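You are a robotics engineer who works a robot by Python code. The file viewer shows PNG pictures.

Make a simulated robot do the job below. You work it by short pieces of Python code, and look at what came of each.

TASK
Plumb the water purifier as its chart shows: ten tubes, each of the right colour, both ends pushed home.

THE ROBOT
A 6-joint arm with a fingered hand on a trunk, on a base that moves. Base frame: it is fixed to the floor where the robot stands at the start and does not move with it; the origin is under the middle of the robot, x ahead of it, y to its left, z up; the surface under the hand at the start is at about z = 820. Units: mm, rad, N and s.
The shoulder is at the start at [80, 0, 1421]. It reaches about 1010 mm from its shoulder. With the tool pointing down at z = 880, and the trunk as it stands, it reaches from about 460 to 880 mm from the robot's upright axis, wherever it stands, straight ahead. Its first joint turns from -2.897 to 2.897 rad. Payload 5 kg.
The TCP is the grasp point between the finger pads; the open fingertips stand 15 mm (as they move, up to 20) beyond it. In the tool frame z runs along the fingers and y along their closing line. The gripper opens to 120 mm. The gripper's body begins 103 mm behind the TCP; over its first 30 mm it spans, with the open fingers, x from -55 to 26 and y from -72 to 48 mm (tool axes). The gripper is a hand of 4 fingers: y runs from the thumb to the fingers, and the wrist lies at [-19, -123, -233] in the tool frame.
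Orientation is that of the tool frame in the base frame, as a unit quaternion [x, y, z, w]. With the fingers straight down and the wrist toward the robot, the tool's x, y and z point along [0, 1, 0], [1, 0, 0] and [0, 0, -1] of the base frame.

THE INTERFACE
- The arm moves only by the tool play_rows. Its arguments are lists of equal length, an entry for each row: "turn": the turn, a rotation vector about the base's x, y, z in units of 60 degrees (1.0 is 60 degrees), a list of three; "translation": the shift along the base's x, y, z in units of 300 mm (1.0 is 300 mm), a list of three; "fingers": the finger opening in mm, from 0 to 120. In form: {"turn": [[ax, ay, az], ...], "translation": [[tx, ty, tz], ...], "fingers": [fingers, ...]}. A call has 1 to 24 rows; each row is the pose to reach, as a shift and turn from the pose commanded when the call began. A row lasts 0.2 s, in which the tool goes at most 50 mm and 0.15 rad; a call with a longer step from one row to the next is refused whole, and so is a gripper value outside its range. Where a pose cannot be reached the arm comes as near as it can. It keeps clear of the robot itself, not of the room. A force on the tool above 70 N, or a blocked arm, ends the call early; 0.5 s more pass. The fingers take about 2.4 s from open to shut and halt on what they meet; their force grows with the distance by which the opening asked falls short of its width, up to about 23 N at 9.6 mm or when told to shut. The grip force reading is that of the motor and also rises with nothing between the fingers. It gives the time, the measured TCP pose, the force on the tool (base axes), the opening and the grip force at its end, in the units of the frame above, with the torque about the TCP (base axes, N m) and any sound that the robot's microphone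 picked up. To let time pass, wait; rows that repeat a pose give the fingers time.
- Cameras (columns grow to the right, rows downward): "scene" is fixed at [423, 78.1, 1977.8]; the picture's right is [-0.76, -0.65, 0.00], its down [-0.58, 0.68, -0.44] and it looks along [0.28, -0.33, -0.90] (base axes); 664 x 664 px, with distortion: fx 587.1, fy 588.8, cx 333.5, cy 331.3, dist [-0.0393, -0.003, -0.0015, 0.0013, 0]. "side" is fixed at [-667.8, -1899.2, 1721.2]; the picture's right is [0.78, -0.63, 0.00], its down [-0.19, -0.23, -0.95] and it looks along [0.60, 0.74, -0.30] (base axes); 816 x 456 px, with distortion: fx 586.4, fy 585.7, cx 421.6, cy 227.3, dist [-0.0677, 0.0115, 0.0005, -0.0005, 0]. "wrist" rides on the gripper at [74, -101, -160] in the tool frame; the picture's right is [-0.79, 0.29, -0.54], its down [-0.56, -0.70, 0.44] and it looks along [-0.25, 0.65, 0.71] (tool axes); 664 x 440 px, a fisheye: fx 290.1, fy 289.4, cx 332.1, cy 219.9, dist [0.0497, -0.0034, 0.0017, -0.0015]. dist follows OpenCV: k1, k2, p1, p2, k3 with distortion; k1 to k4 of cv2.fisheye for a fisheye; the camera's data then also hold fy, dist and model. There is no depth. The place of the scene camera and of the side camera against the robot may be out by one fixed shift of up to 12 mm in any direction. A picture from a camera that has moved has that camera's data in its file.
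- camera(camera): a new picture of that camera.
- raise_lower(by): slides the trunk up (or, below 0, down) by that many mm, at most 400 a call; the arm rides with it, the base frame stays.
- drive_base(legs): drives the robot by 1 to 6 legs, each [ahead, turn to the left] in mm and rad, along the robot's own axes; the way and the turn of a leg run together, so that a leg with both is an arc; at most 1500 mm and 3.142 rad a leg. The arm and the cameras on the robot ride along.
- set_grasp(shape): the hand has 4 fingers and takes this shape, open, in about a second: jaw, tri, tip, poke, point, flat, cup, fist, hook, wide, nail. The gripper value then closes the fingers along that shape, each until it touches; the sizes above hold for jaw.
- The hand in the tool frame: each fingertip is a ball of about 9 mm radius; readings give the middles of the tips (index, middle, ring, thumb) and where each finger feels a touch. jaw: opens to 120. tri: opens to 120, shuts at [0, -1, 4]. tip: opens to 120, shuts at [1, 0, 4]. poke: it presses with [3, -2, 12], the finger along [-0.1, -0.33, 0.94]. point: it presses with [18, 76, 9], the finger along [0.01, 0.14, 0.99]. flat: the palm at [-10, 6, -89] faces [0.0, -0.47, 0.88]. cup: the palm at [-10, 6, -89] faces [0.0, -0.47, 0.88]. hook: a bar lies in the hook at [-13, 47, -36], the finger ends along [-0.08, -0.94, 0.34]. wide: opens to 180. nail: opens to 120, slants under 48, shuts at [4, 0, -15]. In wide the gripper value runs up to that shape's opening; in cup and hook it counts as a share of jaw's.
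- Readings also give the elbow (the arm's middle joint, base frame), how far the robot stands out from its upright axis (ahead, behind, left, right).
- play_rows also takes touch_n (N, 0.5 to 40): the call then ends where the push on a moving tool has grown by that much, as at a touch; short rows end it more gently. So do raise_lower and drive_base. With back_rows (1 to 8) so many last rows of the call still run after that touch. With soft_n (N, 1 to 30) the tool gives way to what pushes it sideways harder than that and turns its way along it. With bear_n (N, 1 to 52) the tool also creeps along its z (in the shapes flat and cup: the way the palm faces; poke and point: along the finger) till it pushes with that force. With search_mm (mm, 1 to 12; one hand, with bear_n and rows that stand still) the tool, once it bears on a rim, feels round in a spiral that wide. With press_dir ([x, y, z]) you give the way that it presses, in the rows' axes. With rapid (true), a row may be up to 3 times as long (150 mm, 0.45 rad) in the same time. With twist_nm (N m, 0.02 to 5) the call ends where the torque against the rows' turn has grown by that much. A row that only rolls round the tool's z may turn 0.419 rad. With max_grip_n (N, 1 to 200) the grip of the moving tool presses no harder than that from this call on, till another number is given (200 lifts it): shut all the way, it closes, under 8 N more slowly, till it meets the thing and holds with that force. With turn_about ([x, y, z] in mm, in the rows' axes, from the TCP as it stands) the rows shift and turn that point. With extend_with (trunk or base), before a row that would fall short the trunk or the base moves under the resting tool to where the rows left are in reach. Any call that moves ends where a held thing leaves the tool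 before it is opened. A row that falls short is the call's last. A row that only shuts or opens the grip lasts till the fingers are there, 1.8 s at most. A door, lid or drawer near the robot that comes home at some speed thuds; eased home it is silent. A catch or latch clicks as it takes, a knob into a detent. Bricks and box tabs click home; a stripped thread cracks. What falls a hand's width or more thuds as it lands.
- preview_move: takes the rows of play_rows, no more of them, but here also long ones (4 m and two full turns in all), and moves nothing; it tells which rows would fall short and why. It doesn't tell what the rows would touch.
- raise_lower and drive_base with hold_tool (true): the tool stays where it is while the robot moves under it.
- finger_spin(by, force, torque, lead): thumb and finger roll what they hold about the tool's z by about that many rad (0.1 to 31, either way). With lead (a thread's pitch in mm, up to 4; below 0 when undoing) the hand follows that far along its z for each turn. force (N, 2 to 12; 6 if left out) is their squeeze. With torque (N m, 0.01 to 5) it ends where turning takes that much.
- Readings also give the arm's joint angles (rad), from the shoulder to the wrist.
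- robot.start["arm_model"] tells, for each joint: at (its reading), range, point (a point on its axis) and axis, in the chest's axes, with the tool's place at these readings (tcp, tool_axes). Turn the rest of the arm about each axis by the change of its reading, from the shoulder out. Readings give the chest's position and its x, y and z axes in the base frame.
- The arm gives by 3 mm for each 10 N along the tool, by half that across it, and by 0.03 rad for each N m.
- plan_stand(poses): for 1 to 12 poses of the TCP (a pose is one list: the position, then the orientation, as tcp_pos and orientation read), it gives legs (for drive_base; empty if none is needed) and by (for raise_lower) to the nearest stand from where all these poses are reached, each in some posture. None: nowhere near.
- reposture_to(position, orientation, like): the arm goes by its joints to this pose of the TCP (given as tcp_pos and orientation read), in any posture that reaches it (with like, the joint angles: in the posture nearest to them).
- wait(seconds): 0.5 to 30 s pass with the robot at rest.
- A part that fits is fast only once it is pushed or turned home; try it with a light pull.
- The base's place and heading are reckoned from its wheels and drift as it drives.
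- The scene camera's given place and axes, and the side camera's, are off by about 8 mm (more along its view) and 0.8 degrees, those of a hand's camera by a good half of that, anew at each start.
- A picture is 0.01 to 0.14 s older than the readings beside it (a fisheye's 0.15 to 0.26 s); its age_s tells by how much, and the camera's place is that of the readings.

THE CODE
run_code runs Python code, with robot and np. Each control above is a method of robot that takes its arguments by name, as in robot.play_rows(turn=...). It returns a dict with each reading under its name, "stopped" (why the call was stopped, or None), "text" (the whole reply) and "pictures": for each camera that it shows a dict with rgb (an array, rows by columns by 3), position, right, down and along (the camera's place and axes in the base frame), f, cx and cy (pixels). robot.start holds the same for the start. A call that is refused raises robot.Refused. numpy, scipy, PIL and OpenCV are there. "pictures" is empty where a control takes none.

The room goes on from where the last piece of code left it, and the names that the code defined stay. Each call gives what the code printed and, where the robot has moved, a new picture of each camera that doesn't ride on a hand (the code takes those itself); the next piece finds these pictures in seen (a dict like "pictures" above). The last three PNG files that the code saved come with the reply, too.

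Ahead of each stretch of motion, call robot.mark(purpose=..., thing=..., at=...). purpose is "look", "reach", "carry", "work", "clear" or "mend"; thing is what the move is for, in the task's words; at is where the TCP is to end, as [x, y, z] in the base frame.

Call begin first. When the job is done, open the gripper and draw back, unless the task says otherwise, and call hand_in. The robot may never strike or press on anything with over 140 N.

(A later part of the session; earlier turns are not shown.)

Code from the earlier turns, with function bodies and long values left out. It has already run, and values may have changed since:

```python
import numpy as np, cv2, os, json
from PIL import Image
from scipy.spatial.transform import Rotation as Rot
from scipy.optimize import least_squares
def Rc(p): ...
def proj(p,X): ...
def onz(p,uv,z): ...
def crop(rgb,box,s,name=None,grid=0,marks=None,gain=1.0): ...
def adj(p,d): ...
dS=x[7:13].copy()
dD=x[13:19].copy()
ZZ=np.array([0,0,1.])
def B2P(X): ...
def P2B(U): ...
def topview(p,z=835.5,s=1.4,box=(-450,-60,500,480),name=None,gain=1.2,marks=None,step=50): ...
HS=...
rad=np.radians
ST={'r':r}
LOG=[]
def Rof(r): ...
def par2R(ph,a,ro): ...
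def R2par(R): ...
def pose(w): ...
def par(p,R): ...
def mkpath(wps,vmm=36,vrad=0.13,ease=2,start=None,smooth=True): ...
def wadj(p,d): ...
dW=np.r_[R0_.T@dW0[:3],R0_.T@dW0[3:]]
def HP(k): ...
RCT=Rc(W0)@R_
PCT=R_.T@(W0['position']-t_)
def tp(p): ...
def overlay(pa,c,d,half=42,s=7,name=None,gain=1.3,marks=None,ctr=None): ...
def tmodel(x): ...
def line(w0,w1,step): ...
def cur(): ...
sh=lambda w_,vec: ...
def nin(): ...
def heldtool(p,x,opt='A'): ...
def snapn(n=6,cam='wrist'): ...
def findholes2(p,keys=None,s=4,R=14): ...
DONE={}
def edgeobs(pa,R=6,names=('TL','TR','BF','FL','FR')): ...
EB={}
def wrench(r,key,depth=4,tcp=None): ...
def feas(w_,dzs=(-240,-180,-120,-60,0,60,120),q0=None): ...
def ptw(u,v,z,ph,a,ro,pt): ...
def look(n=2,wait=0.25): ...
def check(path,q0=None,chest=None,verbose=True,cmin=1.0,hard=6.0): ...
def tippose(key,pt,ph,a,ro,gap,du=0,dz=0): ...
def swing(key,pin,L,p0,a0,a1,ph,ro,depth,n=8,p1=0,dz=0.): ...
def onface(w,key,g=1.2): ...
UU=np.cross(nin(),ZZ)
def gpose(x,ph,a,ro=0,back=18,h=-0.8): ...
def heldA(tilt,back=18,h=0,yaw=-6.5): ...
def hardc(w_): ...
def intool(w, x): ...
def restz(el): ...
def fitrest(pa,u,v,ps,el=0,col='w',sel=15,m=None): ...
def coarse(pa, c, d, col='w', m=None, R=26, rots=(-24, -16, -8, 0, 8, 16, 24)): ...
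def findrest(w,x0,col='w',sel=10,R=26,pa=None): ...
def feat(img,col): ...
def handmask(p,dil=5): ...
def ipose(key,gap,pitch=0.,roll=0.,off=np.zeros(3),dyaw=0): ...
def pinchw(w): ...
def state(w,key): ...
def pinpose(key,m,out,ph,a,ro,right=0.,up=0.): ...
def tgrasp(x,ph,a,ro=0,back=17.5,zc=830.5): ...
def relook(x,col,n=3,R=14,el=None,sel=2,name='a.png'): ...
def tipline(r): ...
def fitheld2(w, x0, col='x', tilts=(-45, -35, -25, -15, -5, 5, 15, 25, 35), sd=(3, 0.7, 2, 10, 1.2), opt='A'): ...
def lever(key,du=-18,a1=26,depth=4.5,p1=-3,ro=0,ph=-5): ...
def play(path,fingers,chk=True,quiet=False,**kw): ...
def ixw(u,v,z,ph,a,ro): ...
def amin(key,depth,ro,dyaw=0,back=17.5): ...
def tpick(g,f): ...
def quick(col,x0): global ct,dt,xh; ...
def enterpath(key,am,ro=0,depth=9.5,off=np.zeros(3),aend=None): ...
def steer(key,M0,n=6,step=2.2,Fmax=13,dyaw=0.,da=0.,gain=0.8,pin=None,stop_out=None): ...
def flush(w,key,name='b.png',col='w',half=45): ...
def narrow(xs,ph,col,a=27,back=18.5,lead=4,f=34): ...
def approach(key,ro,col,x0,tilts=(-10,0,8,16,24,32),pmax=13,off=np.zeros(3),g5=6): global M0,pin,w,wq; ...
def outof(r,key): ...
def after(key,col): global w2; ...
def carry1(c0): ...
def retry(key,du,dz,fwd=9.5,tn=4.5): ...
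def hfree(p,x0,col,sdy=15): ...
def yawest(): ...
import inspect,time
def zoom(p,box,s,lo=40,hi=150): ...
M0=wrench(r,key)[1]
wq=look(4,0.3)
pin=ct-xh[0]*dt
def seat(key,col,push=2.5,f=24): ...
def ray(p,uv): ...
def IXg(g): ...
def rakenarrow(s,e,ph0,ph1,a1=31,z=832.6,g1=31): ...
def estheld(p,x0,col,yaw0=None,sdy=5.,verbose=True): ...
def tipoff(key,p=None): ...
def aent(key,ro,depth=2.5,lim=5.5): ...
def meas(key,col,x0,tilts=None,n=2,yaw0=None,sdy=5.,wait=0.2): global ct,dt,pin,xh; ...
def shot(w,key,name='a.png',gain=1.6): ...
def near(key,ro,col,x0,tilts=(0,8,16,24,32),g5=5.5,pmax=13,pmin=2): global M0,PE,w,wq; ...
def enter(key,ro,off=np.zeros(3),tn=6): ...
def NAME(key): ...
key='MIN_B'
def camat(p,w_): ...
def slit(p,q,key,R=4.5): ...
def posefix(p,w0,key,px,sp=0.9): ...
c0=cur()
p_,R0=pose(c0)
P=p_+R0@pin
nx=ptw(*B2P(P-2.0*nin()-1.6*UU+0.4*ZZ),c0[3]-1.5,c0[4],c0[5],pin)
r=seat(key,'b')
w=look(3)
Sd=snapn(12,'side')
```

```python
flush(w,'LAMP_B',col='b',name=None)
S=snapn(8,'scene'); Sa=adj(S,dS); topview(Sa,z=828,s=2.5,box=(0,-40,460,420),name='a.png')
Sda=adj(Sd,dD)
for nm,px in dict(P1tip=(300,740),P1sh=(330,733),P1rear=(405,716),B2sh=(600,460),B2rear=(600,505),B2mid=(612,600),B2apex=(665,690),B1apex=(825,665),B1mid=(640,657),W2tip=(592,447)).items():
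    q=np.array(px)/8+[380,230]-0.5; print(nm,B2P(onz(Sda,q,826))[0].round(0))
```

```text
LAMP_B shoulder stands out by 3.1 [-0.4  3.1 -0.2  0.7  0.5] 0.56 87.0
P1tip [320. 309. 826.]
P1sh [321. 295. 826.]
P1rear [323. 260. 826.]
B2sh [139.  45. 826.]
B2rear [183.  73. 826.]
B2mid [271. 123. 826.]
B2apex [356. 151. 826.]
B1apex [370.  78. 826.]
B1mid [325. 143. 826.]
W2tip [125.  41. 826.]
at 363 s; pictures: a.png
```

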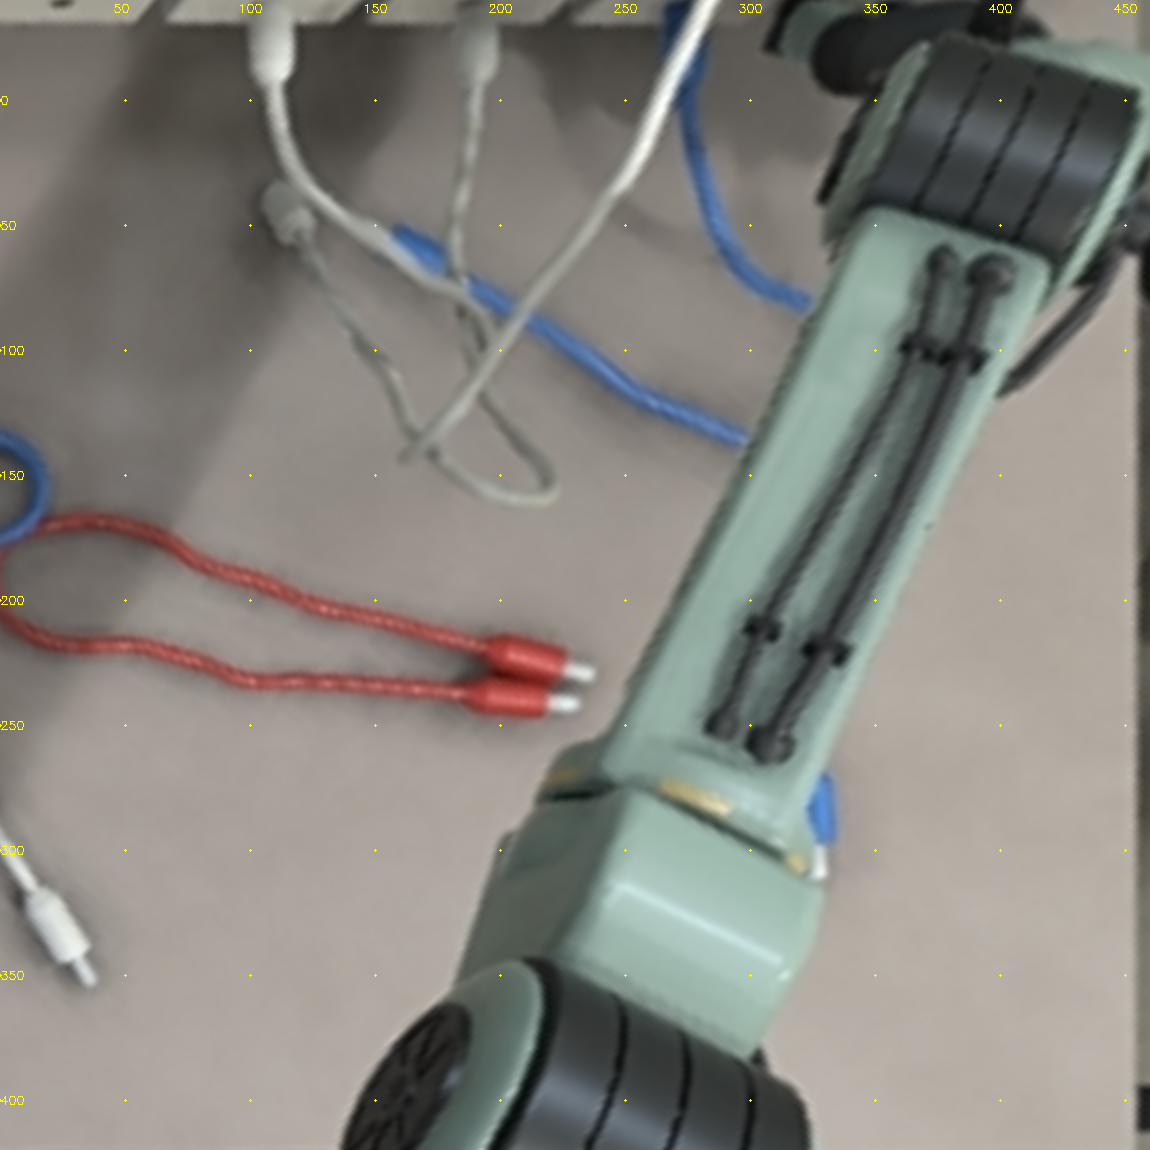

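```python
c0=cur(); R=par2R(*c0[3:]); w1=sh(c0,-34*R[:,2]-8*nin()); e=np.array([300,215,965,25,30,5.])
pth=mkpath([w1,[312,110,975,-2,30,12],e],vmm=36); check(pth)
robot.mark(purpose='clear',thing='blue tube at MINERAL OUT',at=P2B(e[:3]).tolist())
r=play(pth,25,quiet=True)
w=look(4)
Image.fromarray(crop(w['rgb'],(120,60,420,360),3,gain=1.4)).save('a.png')
S=snapn(12,'scene'); Sa=adj(S,dS); topview(Sa,z=828,s=3.5,box=(140,-40,460,320),name='b.png')
Sd=snapn(12,'side'); Image.fromarray(crop(Sd['rgb'],(410,260,510,335),10,gain=1.5)).save('c.png')
```

```text
rows 9 ik True margin (0.76, 4, 4) hard (17.1, 0, 'front', 0) fingers (12.5, 14, 'front', 0) dq 0.20 q_end [ 0.97  0.21  1.73  0.23 -1.25  0.51]
t364.7 at [300.9 214.  967.5  24.7  30.8   5.2] F [0.1 0.5 0. ] gap 24.9 grip 0.1 tips [4.3, 22.7, -14.4] [3.4, -22.3, -15.6] {'stops so far': '1, the hardest at 90 N'}
true [302.2 211.2 967.9  24.7  30.7   4.8] cmd [300. 215. 965.  25.  30.   5.] holes 1
at 365 s; pictures: scene, side, a.png, b.png, c.png
```

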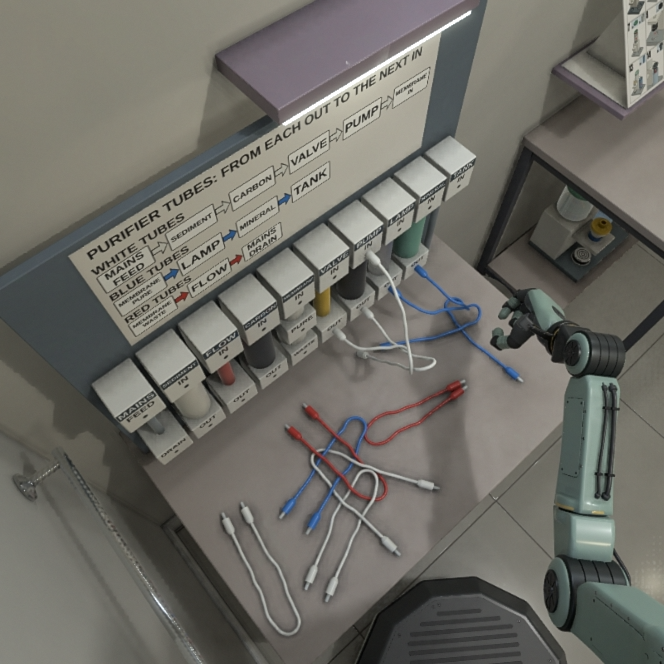

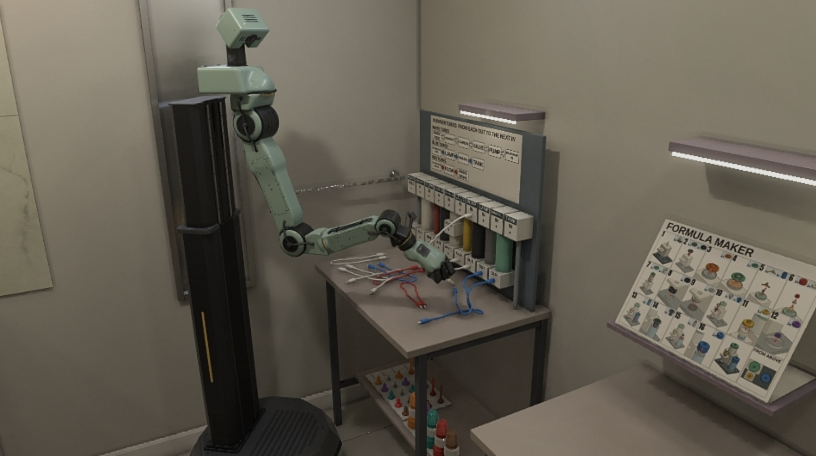

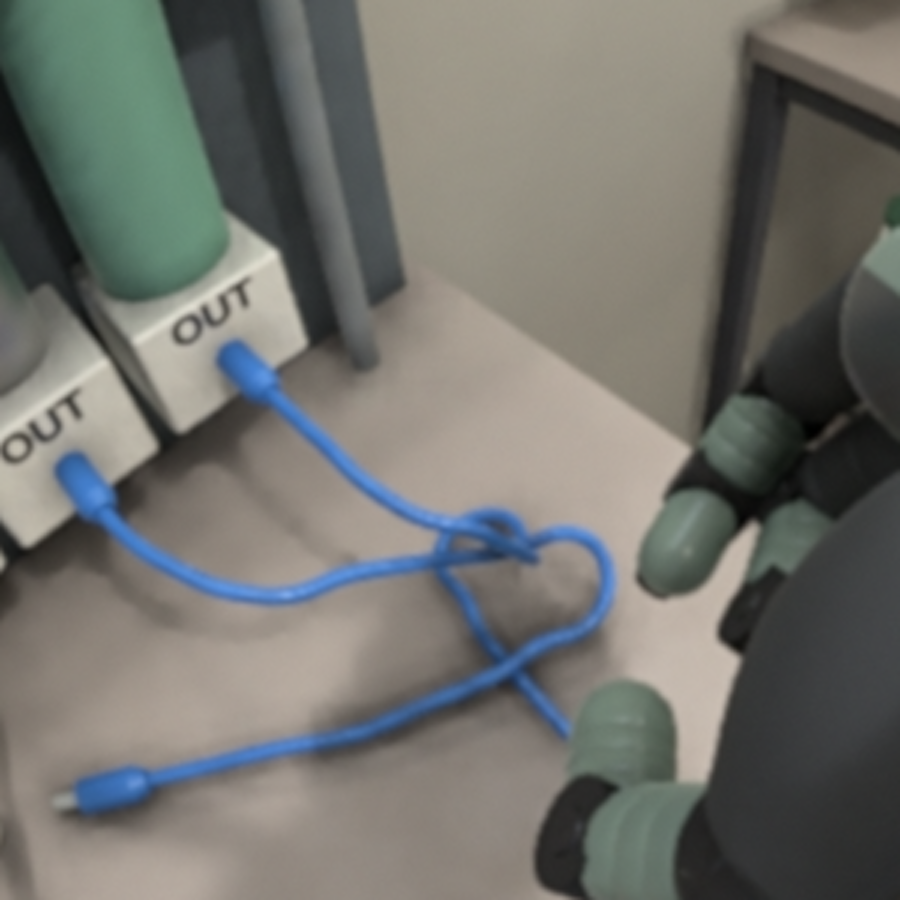

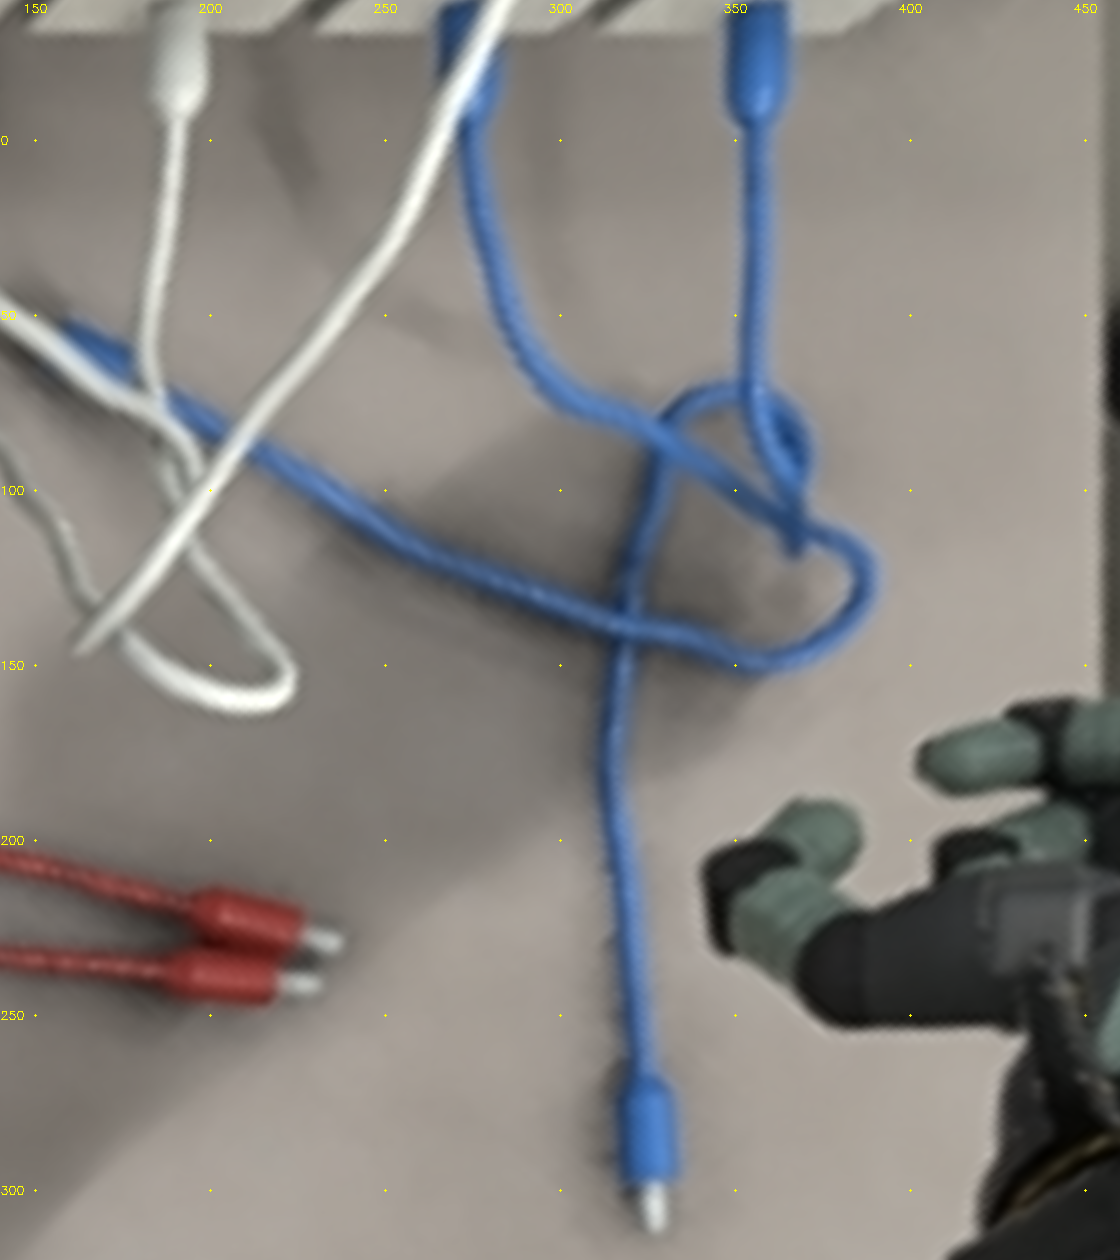

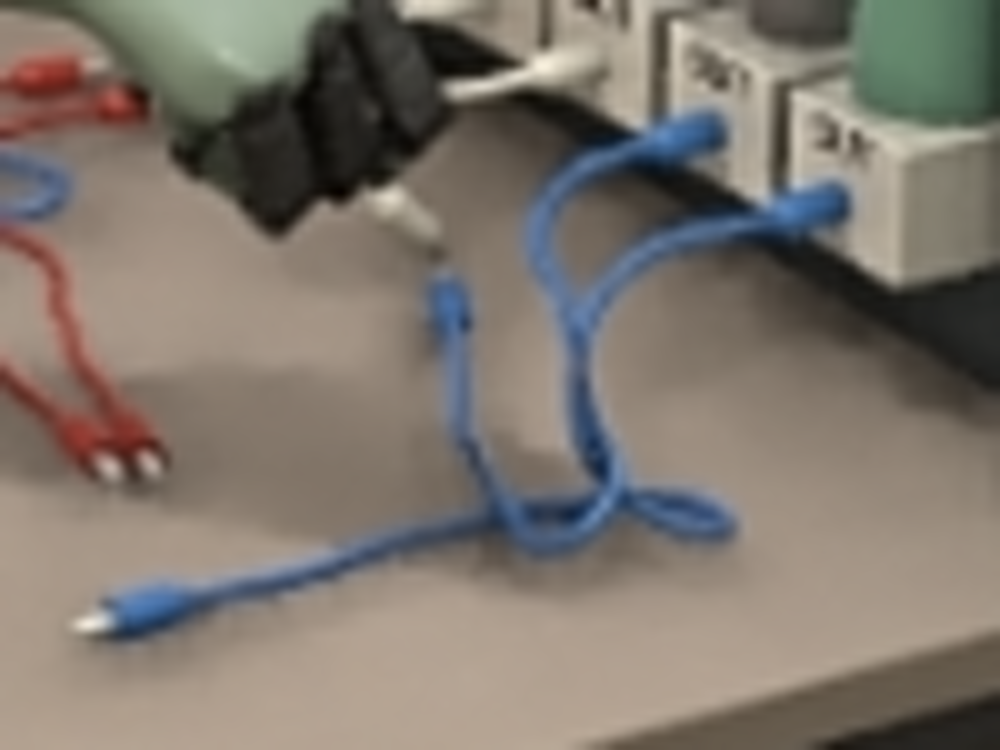

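```python
def tri(obs):
    A=np.zeros((3,3)); b=np.zeros(3)
    for p,px in obs:
        d=ray(p,px)[0]; M=np.eye(3)-np.outer(d,d); A+=M; b+=M@p['position']
    return B2P(np.linalg.solve(A,b))
Sda=adj(Sd,dD)
def spx(u,v): return proj(Sa,P2B([u,v,828]))[0]
print('W1apex',tri([(Sa,spx(161,146)),(Sda,np.array([318,160])/8+[380,230])]).round(0))
print('W2apex',tri([(Sa,spx(210,161)),(Sda,np.array([335,205])/8+[380,230])]).round(0))
print('B2 bend',tri([(Sa,spx(300,73)),(w['cam'],np.array([270,597])/3+[120,60])]).round(0))
print('cross',tri([(Sa,spx(366,110)),(w['cam'],np.array([515,548])/3+[120,60])]).round(0))
print('B2apex',tri([(Sa,spx(387,125)),(w['cam'],np.array([605,570])/3+[120,60])]).round(0))
def plugc(w_,skip=()):
    p,R=pose(w_); U=B2P(p+HS[:,:3]@R.T); best=(99,None,None)
    for k in DONE:
        if k in skip: continue
        h=B2P(HP(k)); d=np.sqrt((U[:,0]-h[0])**2+(U[:,2]-h[2])**2+np.maximum(U[:,1]-17,0)**2)-7.1-HS[:,3]
        if d.min()<best[0]: best=(round(float(d.min()),0),k,int(d.argmin()))
    return best
xs=findrest(w,[160,54,827.3,57,0],col='b',R=10,sel=3); overlay(w['cam'],*tmodel(xs),name='a.png',gain=1.5,half=40,s=6)
for ph,a in ((65,20),(75,20),(75,28),(85,20),(85,28)):
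    g=ptw(190,54,832,ph,a,8,IXg(70)); p,R=pose(g); print(ph,a,plugc(g),round(hardc(g)),feas(g,dzs=(47,)),B2P(p+HS[[0,2,4,7,9,11,12],:3]@R.T).round(0).tolist())
```

```text
W1apex [102. 179. 987.]
W2apex [145. 192. 982.]
B2 bend [262.  95. 904.]
cross [346. 119. 865.]
B2apex [391. 125. 812.]
plug [156.2  58.1 827.7  63.3   0.9] score 25.2 0.56 52.0
65 20 (29.0, 'LAMP_B', 15) 57  47:m0.95j4c37q7=-0.1 [[127.0, 161.0, 1037.0], [222.0, 219.0, 1068.0], [219.0, 167.0, 993.0], [206.0, 104.0, 946.0], [213.0, 71.0, 925.0], [247.0, 93.0, 910.0], [183.0, 142.0, 937.0]]
75 20 (27.0, 'LAMP_B', 9) 53  47:m0.90j2c34q7=-0.3 [[147.0, 170.0, 1037.0], [250.0, 210.0, 1068.0], [238.0, 161.0, 993.0], [215.0, 101.0, 946.0], [216.0, 67.0, 925.0], [253.0, 83.0, 910.0], [199.0, 141.0, 937.0]]
75 28 (26.0, 'LAMP_B', 9) 57  47:m0.77j2c36q7=-0.4 [[172.0, 177.0, 1037.0], [278.0, 220.0, 1053.0], [257.0, 167.0, 981.0], [229.0, 105.0, 940.0], [227.0, 71.0, 920.0], [262.0, 86.0, 900.0], [211.0, 145.0, 932.0]]
85 20 (20.0, 'LAMP_B', 10) 48  47:m0.72j2c31q7=-0.6 [[168.0, 176.0, 1037.0], [277.0, 198.0, 1068.0], [256.0, 151.0, 993.0], [223.0, 96.0, 946.0], [217.0, 63.0, 925.0], [257.0, 71.0, 910.0], [214.0, 139.0, 937.0]]
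85 28 (20.0, 'LAMP_B', 9) 50  47:m0.45j2c33q7=-0.7 [[193.0, 178.0, 1037.0], [305.0, 202.0, 1053.0], [275.0, 154.0, 981.0], [237.0, 98.0, 940.0], [230.0, 64.0, 920.0], [267.0, 73.0, 900.0], [226.0, 140.0, 932.0]]
at 365 s; pictures: a.png
```

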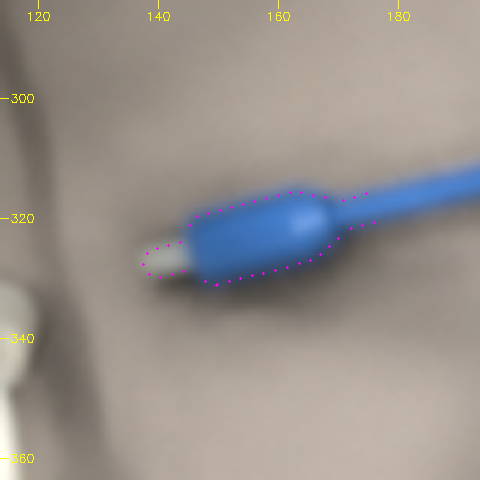

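```python
B2b=xs; c,d=tmodel(xs); yv=np.cross(d,ZZ); s=B2P(c-21*d+19*yv)[:2]; print(s)
e=ptw(s[0],s[1],850,84,17,9,IXg(70)); e1=ptw(s[0]+14,s[1]+22,905,80,19,9,IXg(70))
pth=mkpath([[275,190,960,50,24,7],e1,e],vmm=30); check(pth); print(len(pth),[plugc(x) for x in pth[-4:]])
robot.mark(purpose='reach',thing='blue tube, second end for MINERAL IN',at=P2B(e[:3]).tolist())
r=play(pth[:-4],np.interp(np.arange(len(pth)-4),[0,7],[25,70]),chk=False)
r=play(np.r_[line(pth[-5],pth[-4],8),line(pth[-4],pth[-3],8),line(pth[-3],e,8)],70,chk=False,touch_n=4)
w=look(3); Image.fromarray(w['rgb'].astype(np.uint8)).resize((1328,880),Image.LANCZOS).save('a.png')
xs=findrest(w,B2b,col='b',R=10,sel=3); t,R=pose(w['true']); T=np.array(w['r']['fingertips']); print([B2P(t+R@x).round(1) for x in T])
Sd=snapn(8,'side'); Image.fromarray(crop(Sd['rgb'],(400,230,510,335),8,gain=1.5)).save('c.png')
```

```text
[183.48  50.58]
rows 12 ik True margin (0.61, 4, 5) hard (43.0, 9, 'front', 11) fingers (25.1, 15, 'front', 11) dq 0.13 q_end [ 0.73  0.6   0.9   0.48 -1.19 -0.47]
12 [(33.0, 'LAMP_B', 15), (20.0, 'LAMP_B', 15), (21.0, 'LAMP_B', 15), (23.0, 'PUMP_B', 15)]
t366.9 at [215.7 136.9 925.2  71.5  21.    8.4] F [-0.4 -0.6  0.3] gap 66.8 grip 0.1 tips [0.6, 41.5, 1.9] [-0.8, -43.7, 3.0] {'stops so far': '1, the hardest at 90 N'}
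t370.8 at [183.   91.3 859.8  83.5  17.4   8.7] F [1.3 1.7 2.1] gap 70.5 grip 0.0 tips [0.2, 43.1, 3.2] [0.2, -46.2, 2.0] {'stops so far': '1, the hardest at 90 N'}
true [182.   92.1 860.2  83.4  17.6   8.5] cmd [180.1  93.5 859.6  84.   17.    9. ] holes 2
plug [149.2  56.2 827.7  62.2   0.9] score 22.6 0.57 71.0
[array([185.7,  50.1, 850.9]), array([209.4,  93.2, 910.6]), array([232.1,  98.2, 913.4]), array([175.9, 137.7, 865.3])]
at 371 s; pictures: scene, side, a.png, c.png
```

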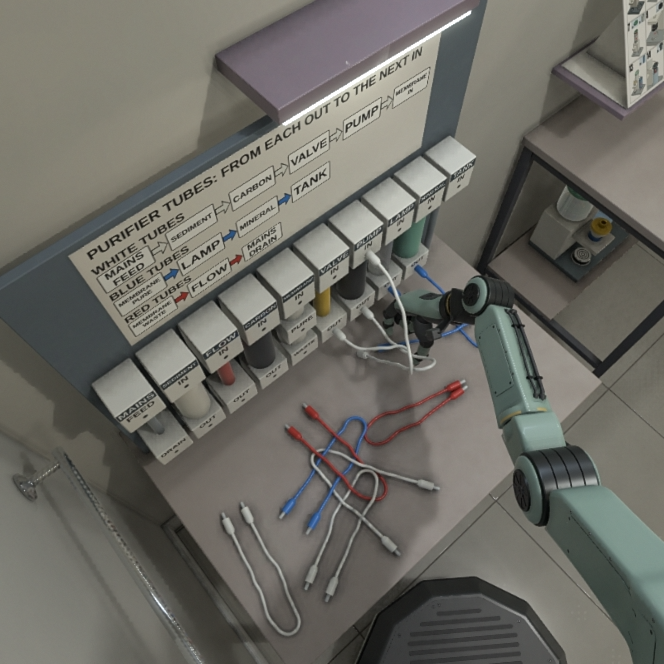

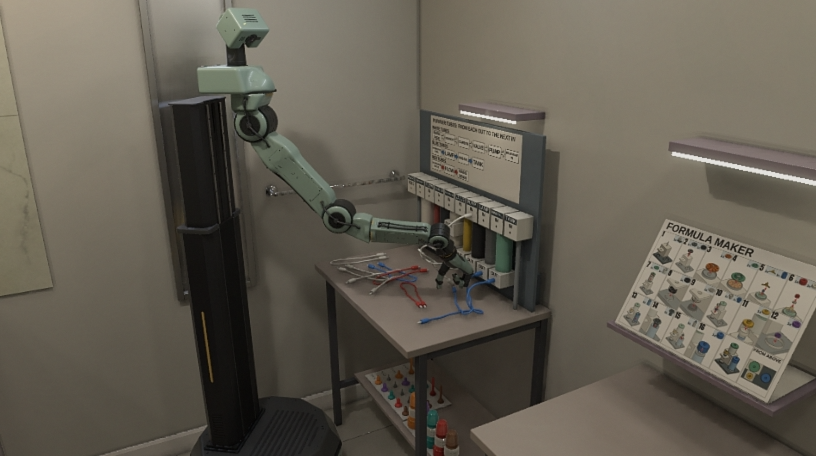

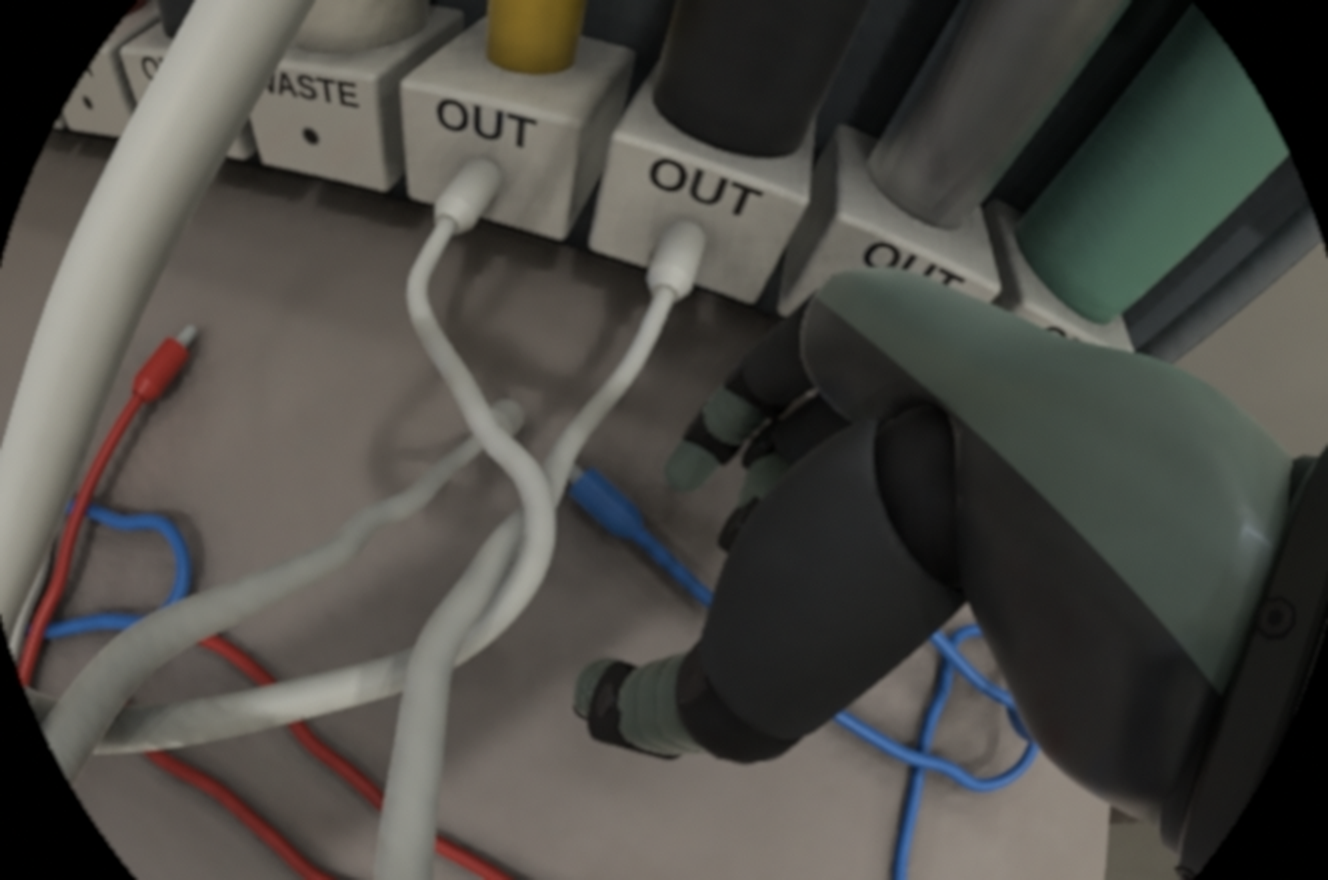

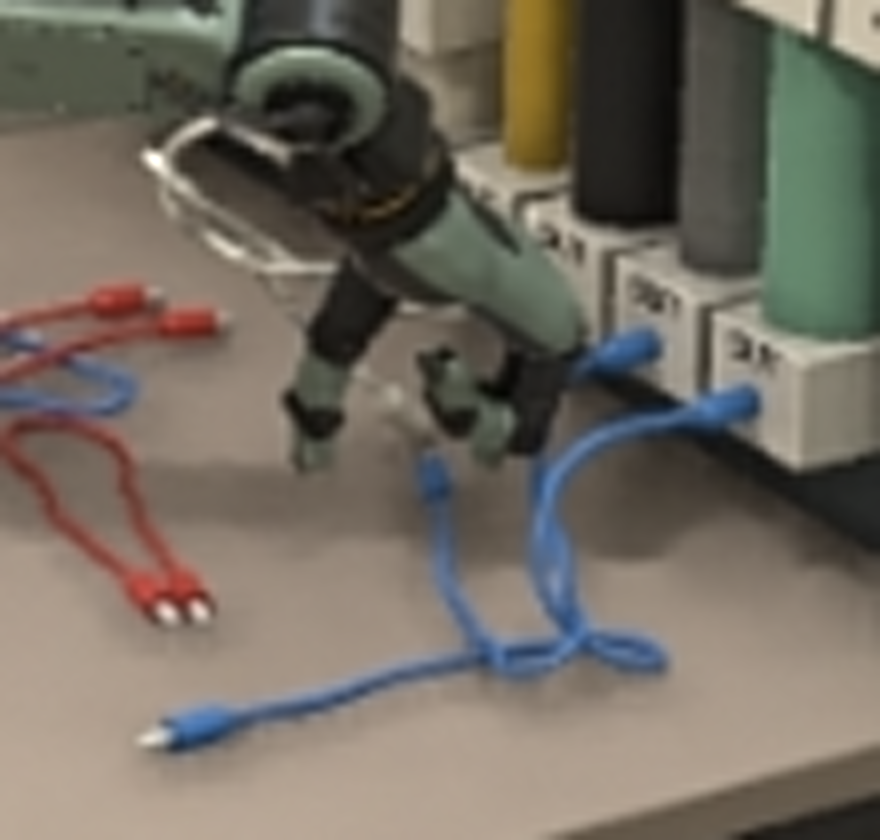

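```python
def rakenarrow(s,e,ph0,ph1,a0=25,a1=25,z=832.2,g1=31,via=None,tn=5,fr=0.85):
    s=np.array(s,float); e=np.array(e,float); m=s+(e-s)*fr
    A0=ptw(*s,z+7,ph0,a0,9,IXg(70)); A2=ptw(*s,z,ph0,a0,9,IXg(70))
    r=play(np.r_[line(cur(),A0,5),line(A0,A2,3.5)],70,touch_n=tn,chk=False)
    if r['stopped']: raise RuntimeError('index landed on something')
    am=(a0+a1)/2; pm=ph0+(ph1-ph0)*.7
    wp=([ptw(*via,z,(ph0+pm)/2,(a0+am)/2,9,IXg(70))] if via is not None else [])+[ptw(*m,z,pm,am,8,IXg(70))]
    P=list(mkpath(wp,vmm=13,ease=1)); fs=[70]*len(P)
    gs=[65.5,61,56.5,52,47.5,42,36,g1]
    for i,g_ in enumerate(gs):
        k=(i+1)/len(gs); q=m+(e-m)*k; P.append(ptw(*q,z+1.2*min(1,2*k),pm+(ph1-pm)*k,am+(a1-am)*k,8*(1-k),IXg(g_))); fs.append(g_)
    return play(P,fs,chk=False)
def seeplug(x0,col,R=14,name='a.png',n=3,wait=0.25):
    global w
    w=look(n,wait); t,Rm=pose(w['true']); T=np.array(w['r']['fingertips']); print('tips',[B2P(t+Rm@x).round(1) for x in T[[0,3]]])
    x=findrest(w,x0,col=col,R=R,sel=3); print('in tool (back,y,h,tilt,yaw)',intool(w,x)); ST['cmd']=w['true'].copy()
    if name: overlay(w['cam'],*tmodel(x),name=name,gain=1.5,half=70,s=4)
    return x
ST['cmd']=w['true'].copy()
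r=rakenarrow((177,49),(153,119),84,80,a0=18,a1=24,via=(160,82))
xs=seeplug([133,133,827.3,88,0],'b',R=22)
S=snapn(6,'scene'); Sa=adj(S,dS); topview(Sa,z=828,s=2.5,box=(60,-40,460,320),name='b.png');
```

```text
t372.2 at [175.6  92.6 841.3  84.2  17.7   9.2] F [0.4 1.7 2.9] gap 70.5 grip 0.1 tips [0.2, 43.1, 3.2] [0.2, -46.2, 2.0] {'stops so far': '1, the hardest at 90 N'}
t375.4 at [145.7 142.7 819.   80.2  24.    0.6] F [ 0.5  0.  -0.5] gap 32.5 grip 0.0 tips [4.1, 22.9, -15.3] [3.1, -28.6, -16.3] {'stops so far': '1, the hardest at 90 N'}
true [146.1 143.9 818.5  80.4  24.2   0.5] cmd [145.9 142.6 818.5  80.   24.    0. ] holes 4
tips [array([152.4, 121.6, 833.9]), array([145.1, 172.6, 834.8])]
plug [141.1 145.9 827.8  93.3   1. ] score 20.1 0.8 79.0
in tool (back,y,h,tilt,yaw) [  7.6   0.2   6.8  23.3 -12.9]
at 375 s; pictures: scene, side, a.png, b.png
```

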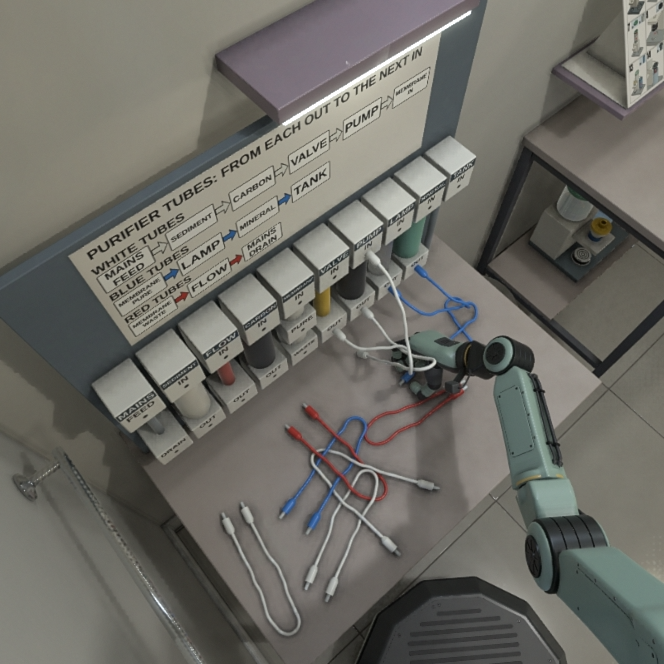

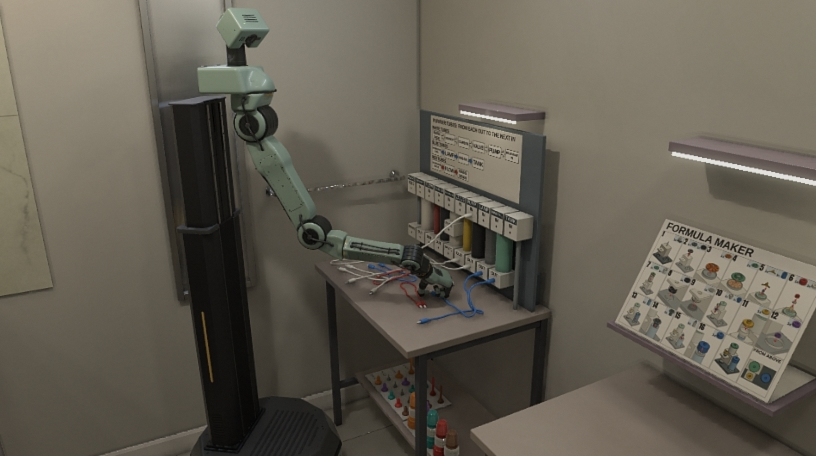

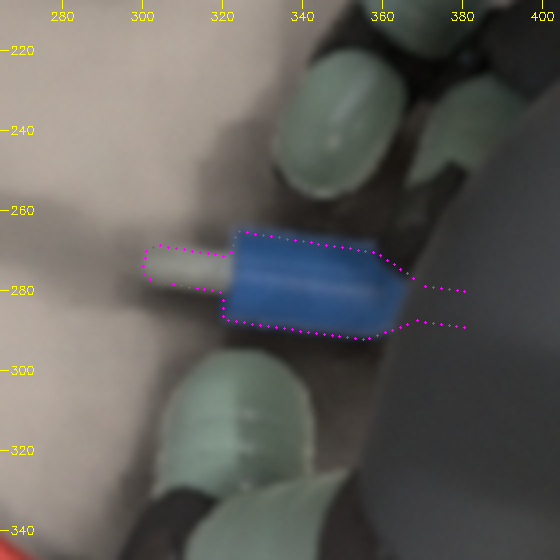

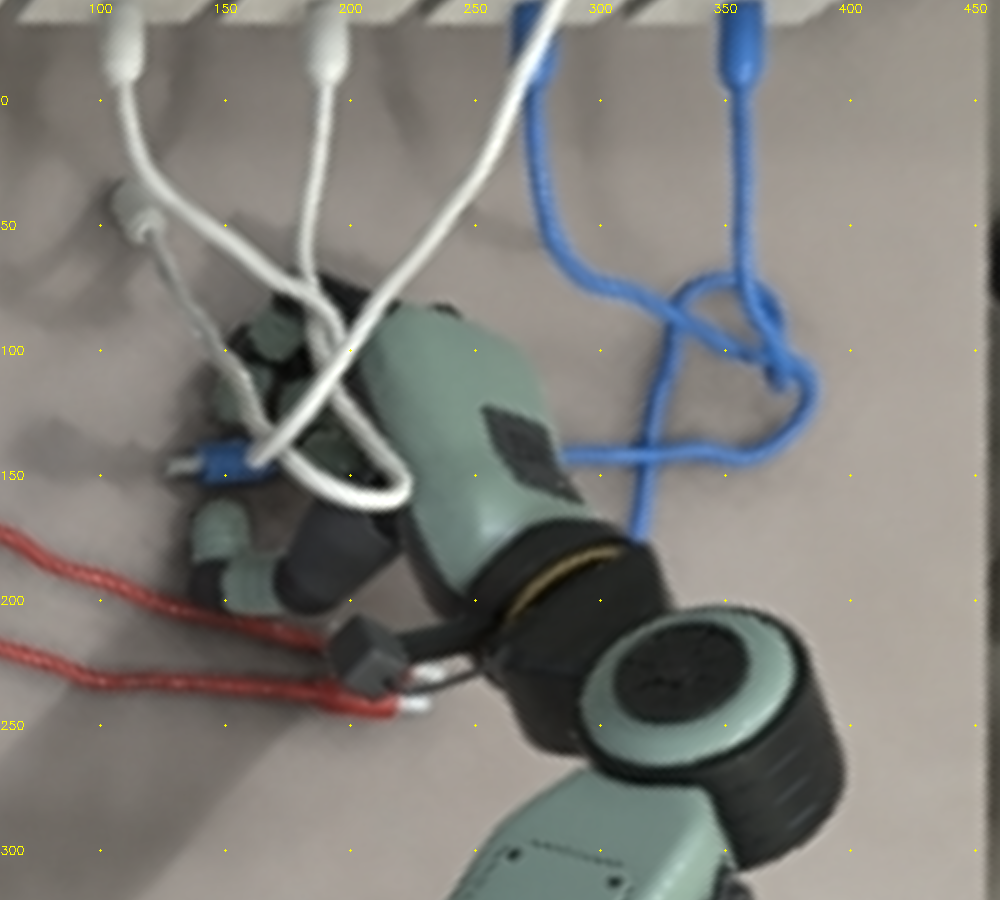

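```python
key='MIN_T'; RO=0
g=tgrasp(xs,85,25,back=18); print(g.round(1))
ct,dt=heldA(12,18,3,-8); xh=np.array([18,.3,3,12,-8]); e=ipose(key,26,10,RO,off=-4*ZZ); print(e.round(0),aent(key,RO))
wps=[sh(g,14*ZZ+6*UU),[215,175,860,78,30,0],[275,200,960,50,42,0],[315,160,1060,15,44,0],[313,90,1090,-3,32,0],e]
pth=mkpath(wps,vmm=36,vrad=0.14,start=g); check(pth); print(len(pth)); print(pth.round(0)[::2])
```

```text
[156.  143.3 814.6  85.   25.    0. ]
[ 313.   49. 1087.   -8.   22.    1.] 0.0
rows 17 ik True margin (0.49, 4, 16) hard (49.3, 11, 'table', 0) fingers (8.6, 14, 'table', 0) dq 0.20 q_end [ 0.57  0.69  1.36 -0.49 -1.51  1.3 ]
17
[[ 162.  145.  824.   85.   25.    0.]
 [ 203.  167.  855.   79.   29.    0.]
 [ 241.  186.  904.   66.   35.    0.]
 [ 269.  192.  953.   51.   40.    0.]
 [ 290.  184.  999.   36.   43.    0.]
 [ 306.  164. 1041.   21.   43.    0.]
 [ 314.  129. 1073.    7.   39.    0.]
 [ 313.   77. 1087.   -4.   28.    1.]
 [ 313.   49. 1087.   -8.   22.    1.]]
at 375 s; pictures: none, as the robot has not moved
```

```python
def rawat(p,w_):
    t,R=pose(w_); q=dict(p); q['right'],q['down'],q['along']=RCT@R.T; q['position']=t+R@PCT; return q
def refine(p,cm,key,sp=0.9,sr=0.003):
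    rd=np.r_[B2P(p['r']['tcp_pos']),R2par(Rof(p['r']))]+OFFS; w0=(2*cm+rd+par(*tp(p))+OFFS)/4
    q=rawat(p,w0); findholes2(q); h=dict(q['holes']); pa=wadj(q,dW); d=HP(key)-pa['position']; sg={k:.35 for k in h}
    if key not in h and d@nin()>0.06*np.linalg.norm(d):
        px,sc,D=slit(p,pa,key)
        if sc>0.06 and abs(D).max()<4.2: h[key]=px; sg[key]=0.6
    XH=np.array([HP(k) for k in h]).reshape(-1,3); U=np.array(list(h.values())).reshape(-1,2); sig=np.array([sg[k] for k in h]).reshape(-1,1)
    fh=lambda e:np.r_[((proj(adj(pa,e),XH)-U)/sig).ravel() if len(XH) else [],e/[sp,sp,sp,sr,sr,sr]]
    e=least_squares(fh,np.zeros(6),loss='soft_l1',f_scale=2).x if len(XH) else np.zeros(6)
    for R in (3,2):
        ob=edgeobs(adj(pa,e),R)
        if ob is None: break
        X,N,T,wt,nm,off=ob; b=np.array([EB.get(k,0) for k in nm]); rw=np.ones(len(wt)); wt=wt*0.6
        for it in range(3):
            e=least_squares(lambda e:np.r_[rw*wt*(((T-proj(adj(pa,e),X))*N).sum(1)-b),fh(e)],e).x
            er=((T-proj(adj(pa,e),X))*N).sum(1)-b; rw=1/np.sqrt(1+(er/0.6)**2)
    t,R=tp(q); Re=Rot.from_rotvec(e[3:]).as_matrix(); c0=pa['position']; tr=par(c0+e[:3]+Re@(t-c0),Re@R)
    p['cam']=adj(pa,e); p['true']=tr; print('refined',tr.round(1),'chain',cm.round(1),'holes',list(h)); return tr
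OFFS=np.zeros(6)
def near(key,ro,col,x0,tilts=(-8,0,8,16,24,32),g5=5.5,pmax=13,pmin=2):
    global w,wq,M0,PE,OFFS,xh,ct,dt,pin
    w=meas(key,col,x0,tilts); y1=xh[4]
    rd=(np.r_[B2P(w['r']['tcp_pos']),R2par(Rof(w['r']))]+par(*tp(w)))/2; OFFS=np.zeros(6)
    if key not in w['holes']: print('target hole not found'); refine(w,rd,key,sp=1.5)
    OFFS=0.6*(w['true']-rd); ST['cmd']=w['true'].copy(); print('tip',tipoff(key))
    p=max(pmin,aent(key,ro))
    if p>pmax: shot(w,key); raise RuntimeError(f'pitch {p}')
    a1=ipose(key,g5,p,ro,off=-(g5+0.5)*np.tan(rad(p))*ZZ); r=play(mkpath([a1],vmm=14,ease=1),0,quiet=True)
    M0=np.mean([wrench(l,key)[1] for l in LOG[-2:]],0)
    time.sleep(0.2); wq=snapn(2); xh,inf=estheld(wq,xh,col,y1,2.5); ct,dt=heldtool(wq,xh); pin=ct-xh[0]*dt
    ST['cmd']=refine(wq,cur(),key)
    PE=max(pmin,aent(key,ro)); print('tip',tipoff(key),'entry pitch',PE)
    Image.fromarray(np.hstack([shot(w,key,None),shot(wq,key,None)])).save('a.png')
robot.mark(purpose='reach',thing='blue tube, second end for MINERAL IN',at=P2B(g[:3]).tolist())
r=tpick(g,31)
c0=cur(); wps[0]=sh(c0,14*ZZ+6*UU)
robot.mark(purpose='carry',thing='blue tube, second end to MINERAL IN',at=P2B(e[:3]).tolist())
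r=play(mkpath(wps,vmm=36,vrad=0.14),0,quiet=True)
near(key,RO,'b',[18,.3,3,12,-8],g5=9)
```

```text
t377.6 at [155.1 142.2 814.2  84.7  24.6   0.1] F [ 0.3 -0.5  1.7] gap 25.8 grip 0.1 tips [3.4, 22.0, -15.0] [2.9, -23.7, -17.0] touch [None, None, None, [-2.9, -24.2, -6.1]] STOP stopped in row 9: the force on the tool changed by as much as was asked; the commanded pose now lies on the ro {'stops so far': '1, the hardest at 90 N'}
t379.6 at [155.2 142.1 814.   84.6  24.6  -0. ] F [-1.2  0.9  3.2] gap 8.1 grip 23.3 tips [4.7, 10.5, -15.2] [3.1, -17.7, -17.3] touch [[4.1, 5.4, -15.3], None, None, [3.5, -9.3, -14.3]] {'stops so far': '1, the hardest at 90 N'}
t383.4 at [ 312.6   49.9 1086.    -7.9   22.1    1.5] F [-0.4  0.5  0. ] gap 7.0 grip 10.0 tips [9.3, 10.3, -14.7] [2.3, -15.6, -17.0] touch [[7.1, 4.1, -13.7], None, None, [4.6, -10.0, -13.3]] {'stops so far': '1, the hardest at 90 N'}
true [ 312.5   49.6 1085.7   -7.6   22.1    1.4] cmd [ 313.4   49.1 1087.3   -8.    21.9    1.4] holes 0
held [15.8  0.   2.6 21.1 -9. ] yaws [np.float64(-9.1), np.float64(-9.0), np.float64(-9.0)] 0.48 71.0 tl 15.1 gap 7.0 grip 10.0
target hole not found
refined [ 312.6   49.2 1085.6   -7.7   22.1    1.4] chain [ 313.2   50.4 1085.4   -7.8   22.2    1.4] holes ['LAMP_T', 'MIN_T']
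tip (array([-1.8, 26.5, -9.4]), np.float64(-1.5), np.float64(1.2))
t385.3 at [ 314.2   31.4 1094.1   -9.1   22.9    0.6] F [-0.3 -0.8 -0.4] gap 6.9 grip 9.9 tips [6.1, 11.2, -14.0] [3.3, -15.0, -17.5] touch [[2.7, 4.4, -10.5], None, None, [2.6, -9.0, -13.8]] {'stops so far': '1, the hardest at 90 N'}
held [15.6 -0.4  3.7 -2.6 -7.8] yaws [np.float64(-7.8), np.float64(-7.8), np.float64(-7.8)] 0.69 66.0 tl 6.1 gap 6.9 grip 9.9
refined [ 312.6   31.3 1094.3   -9.1   22.9    0.6] chain [ 314.    31.5 1094.4   -9.2   23.     0.3] holes ['LAMP_T']
tip (array([-0.7, 11.2,  9.9]), np.float64(0.5), np.float64(24.5)) entry pitch 7.0
at 386 s; pictures: scene, side, a.png
```

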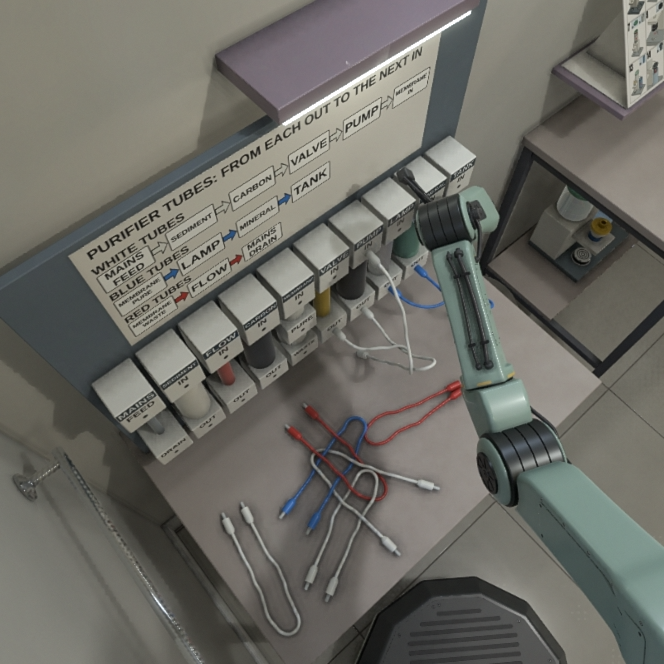

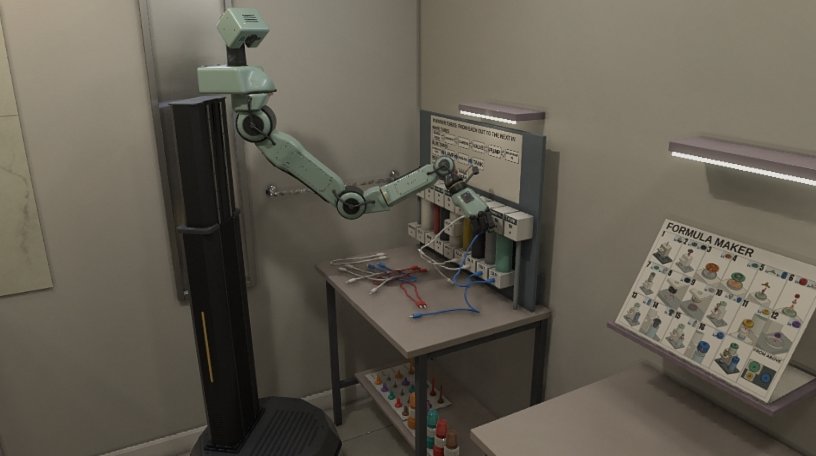

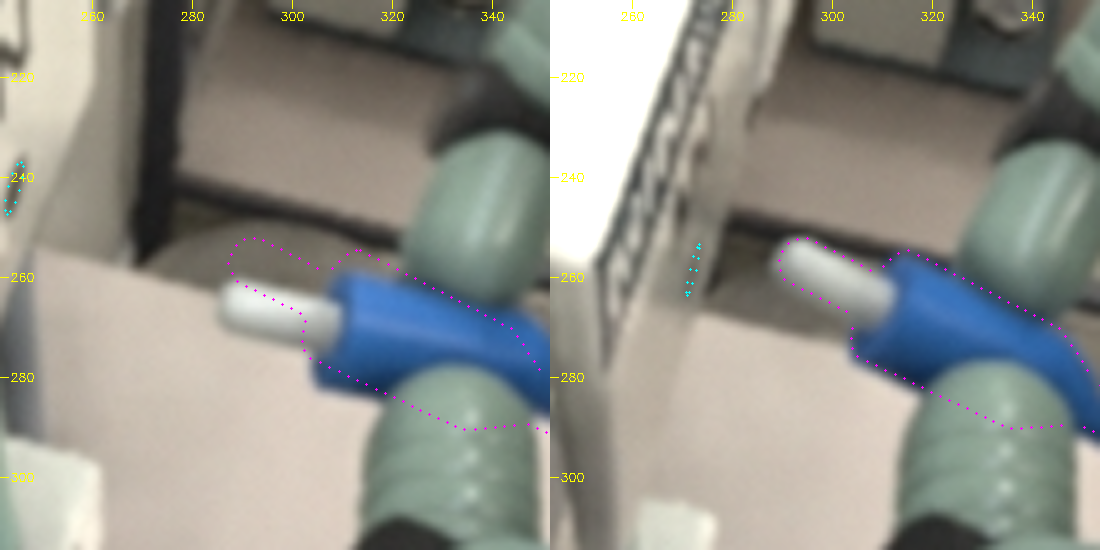

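```python
def restep(key,ro,col,g5,pmin=2,tilts=None):
    global wq,M0,PE,xh,ct,dt,pin
    p=max(pmin,aent(key,ro)); a1=ipose(key,g5,p,ro,off=-(g5+0.5)*np.tan(rad(p))*ZZ); r=play(mkpath([a1],vmm=14,vrad=0.09,ease=1),0,quiet=True)
    M0=np.mean([wrench(l,key)[1] for l in LOG[-2:]],0)
    time.sleep(0.2); wq=snapn(2); x0=xh.copy()
    if tilts is not None: s,x0=fitheld2(wq,x0,col=col,tilts=tilts)
    xh,inf=estheld(wq,x0,col,xh[4],2.5); ct,dt=heldtool(wq,xh); pin=ct-xh[0]*dt
    ST['cmd']=refine(wq,cur(),key); PE=max(pmin,aent(key,ro)); print('tip',tipoff(key),'entry pitch',PE); shot(wq,key)
restep(key,RO,'b',12,tilts=(-14,-8,-2,4))
```

```text
t388.5 at [ 314.3   39.3 1093.4   -8.     4.4    0.6] F [-0.3  1.   0.3] gap 6.7 grip 10.2 tips [6.8, 9.9, -14.8] [1.5, -16.8, -16.3] touch [[1.9, 3.0, -9.6], None, None, [2.4, -9.7, -11.9]] {'stops so far': '1, the hardest at 90 N'}
held [14.2  0.2  4.6 -8.4 -8.7] yaws [np.float64(-8.7), np.float64(-8.7), np.float64(-8.7)] 0.6 64.0 tl 11.2 gap 6.7 grip 10.2
refined [ 313.5   39.1 1093.1   -7.8    4.4    0.7] chain [ 312.9   38.7 1092.4   -7.9    4.3    0.9] holes []
tip (array([-0.9, 14.1,  0.7]), np.float64(-1.0), np.float64(12.6)) entry pitch 14.0
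at 389 s; pictures: scene, side, a.png
```

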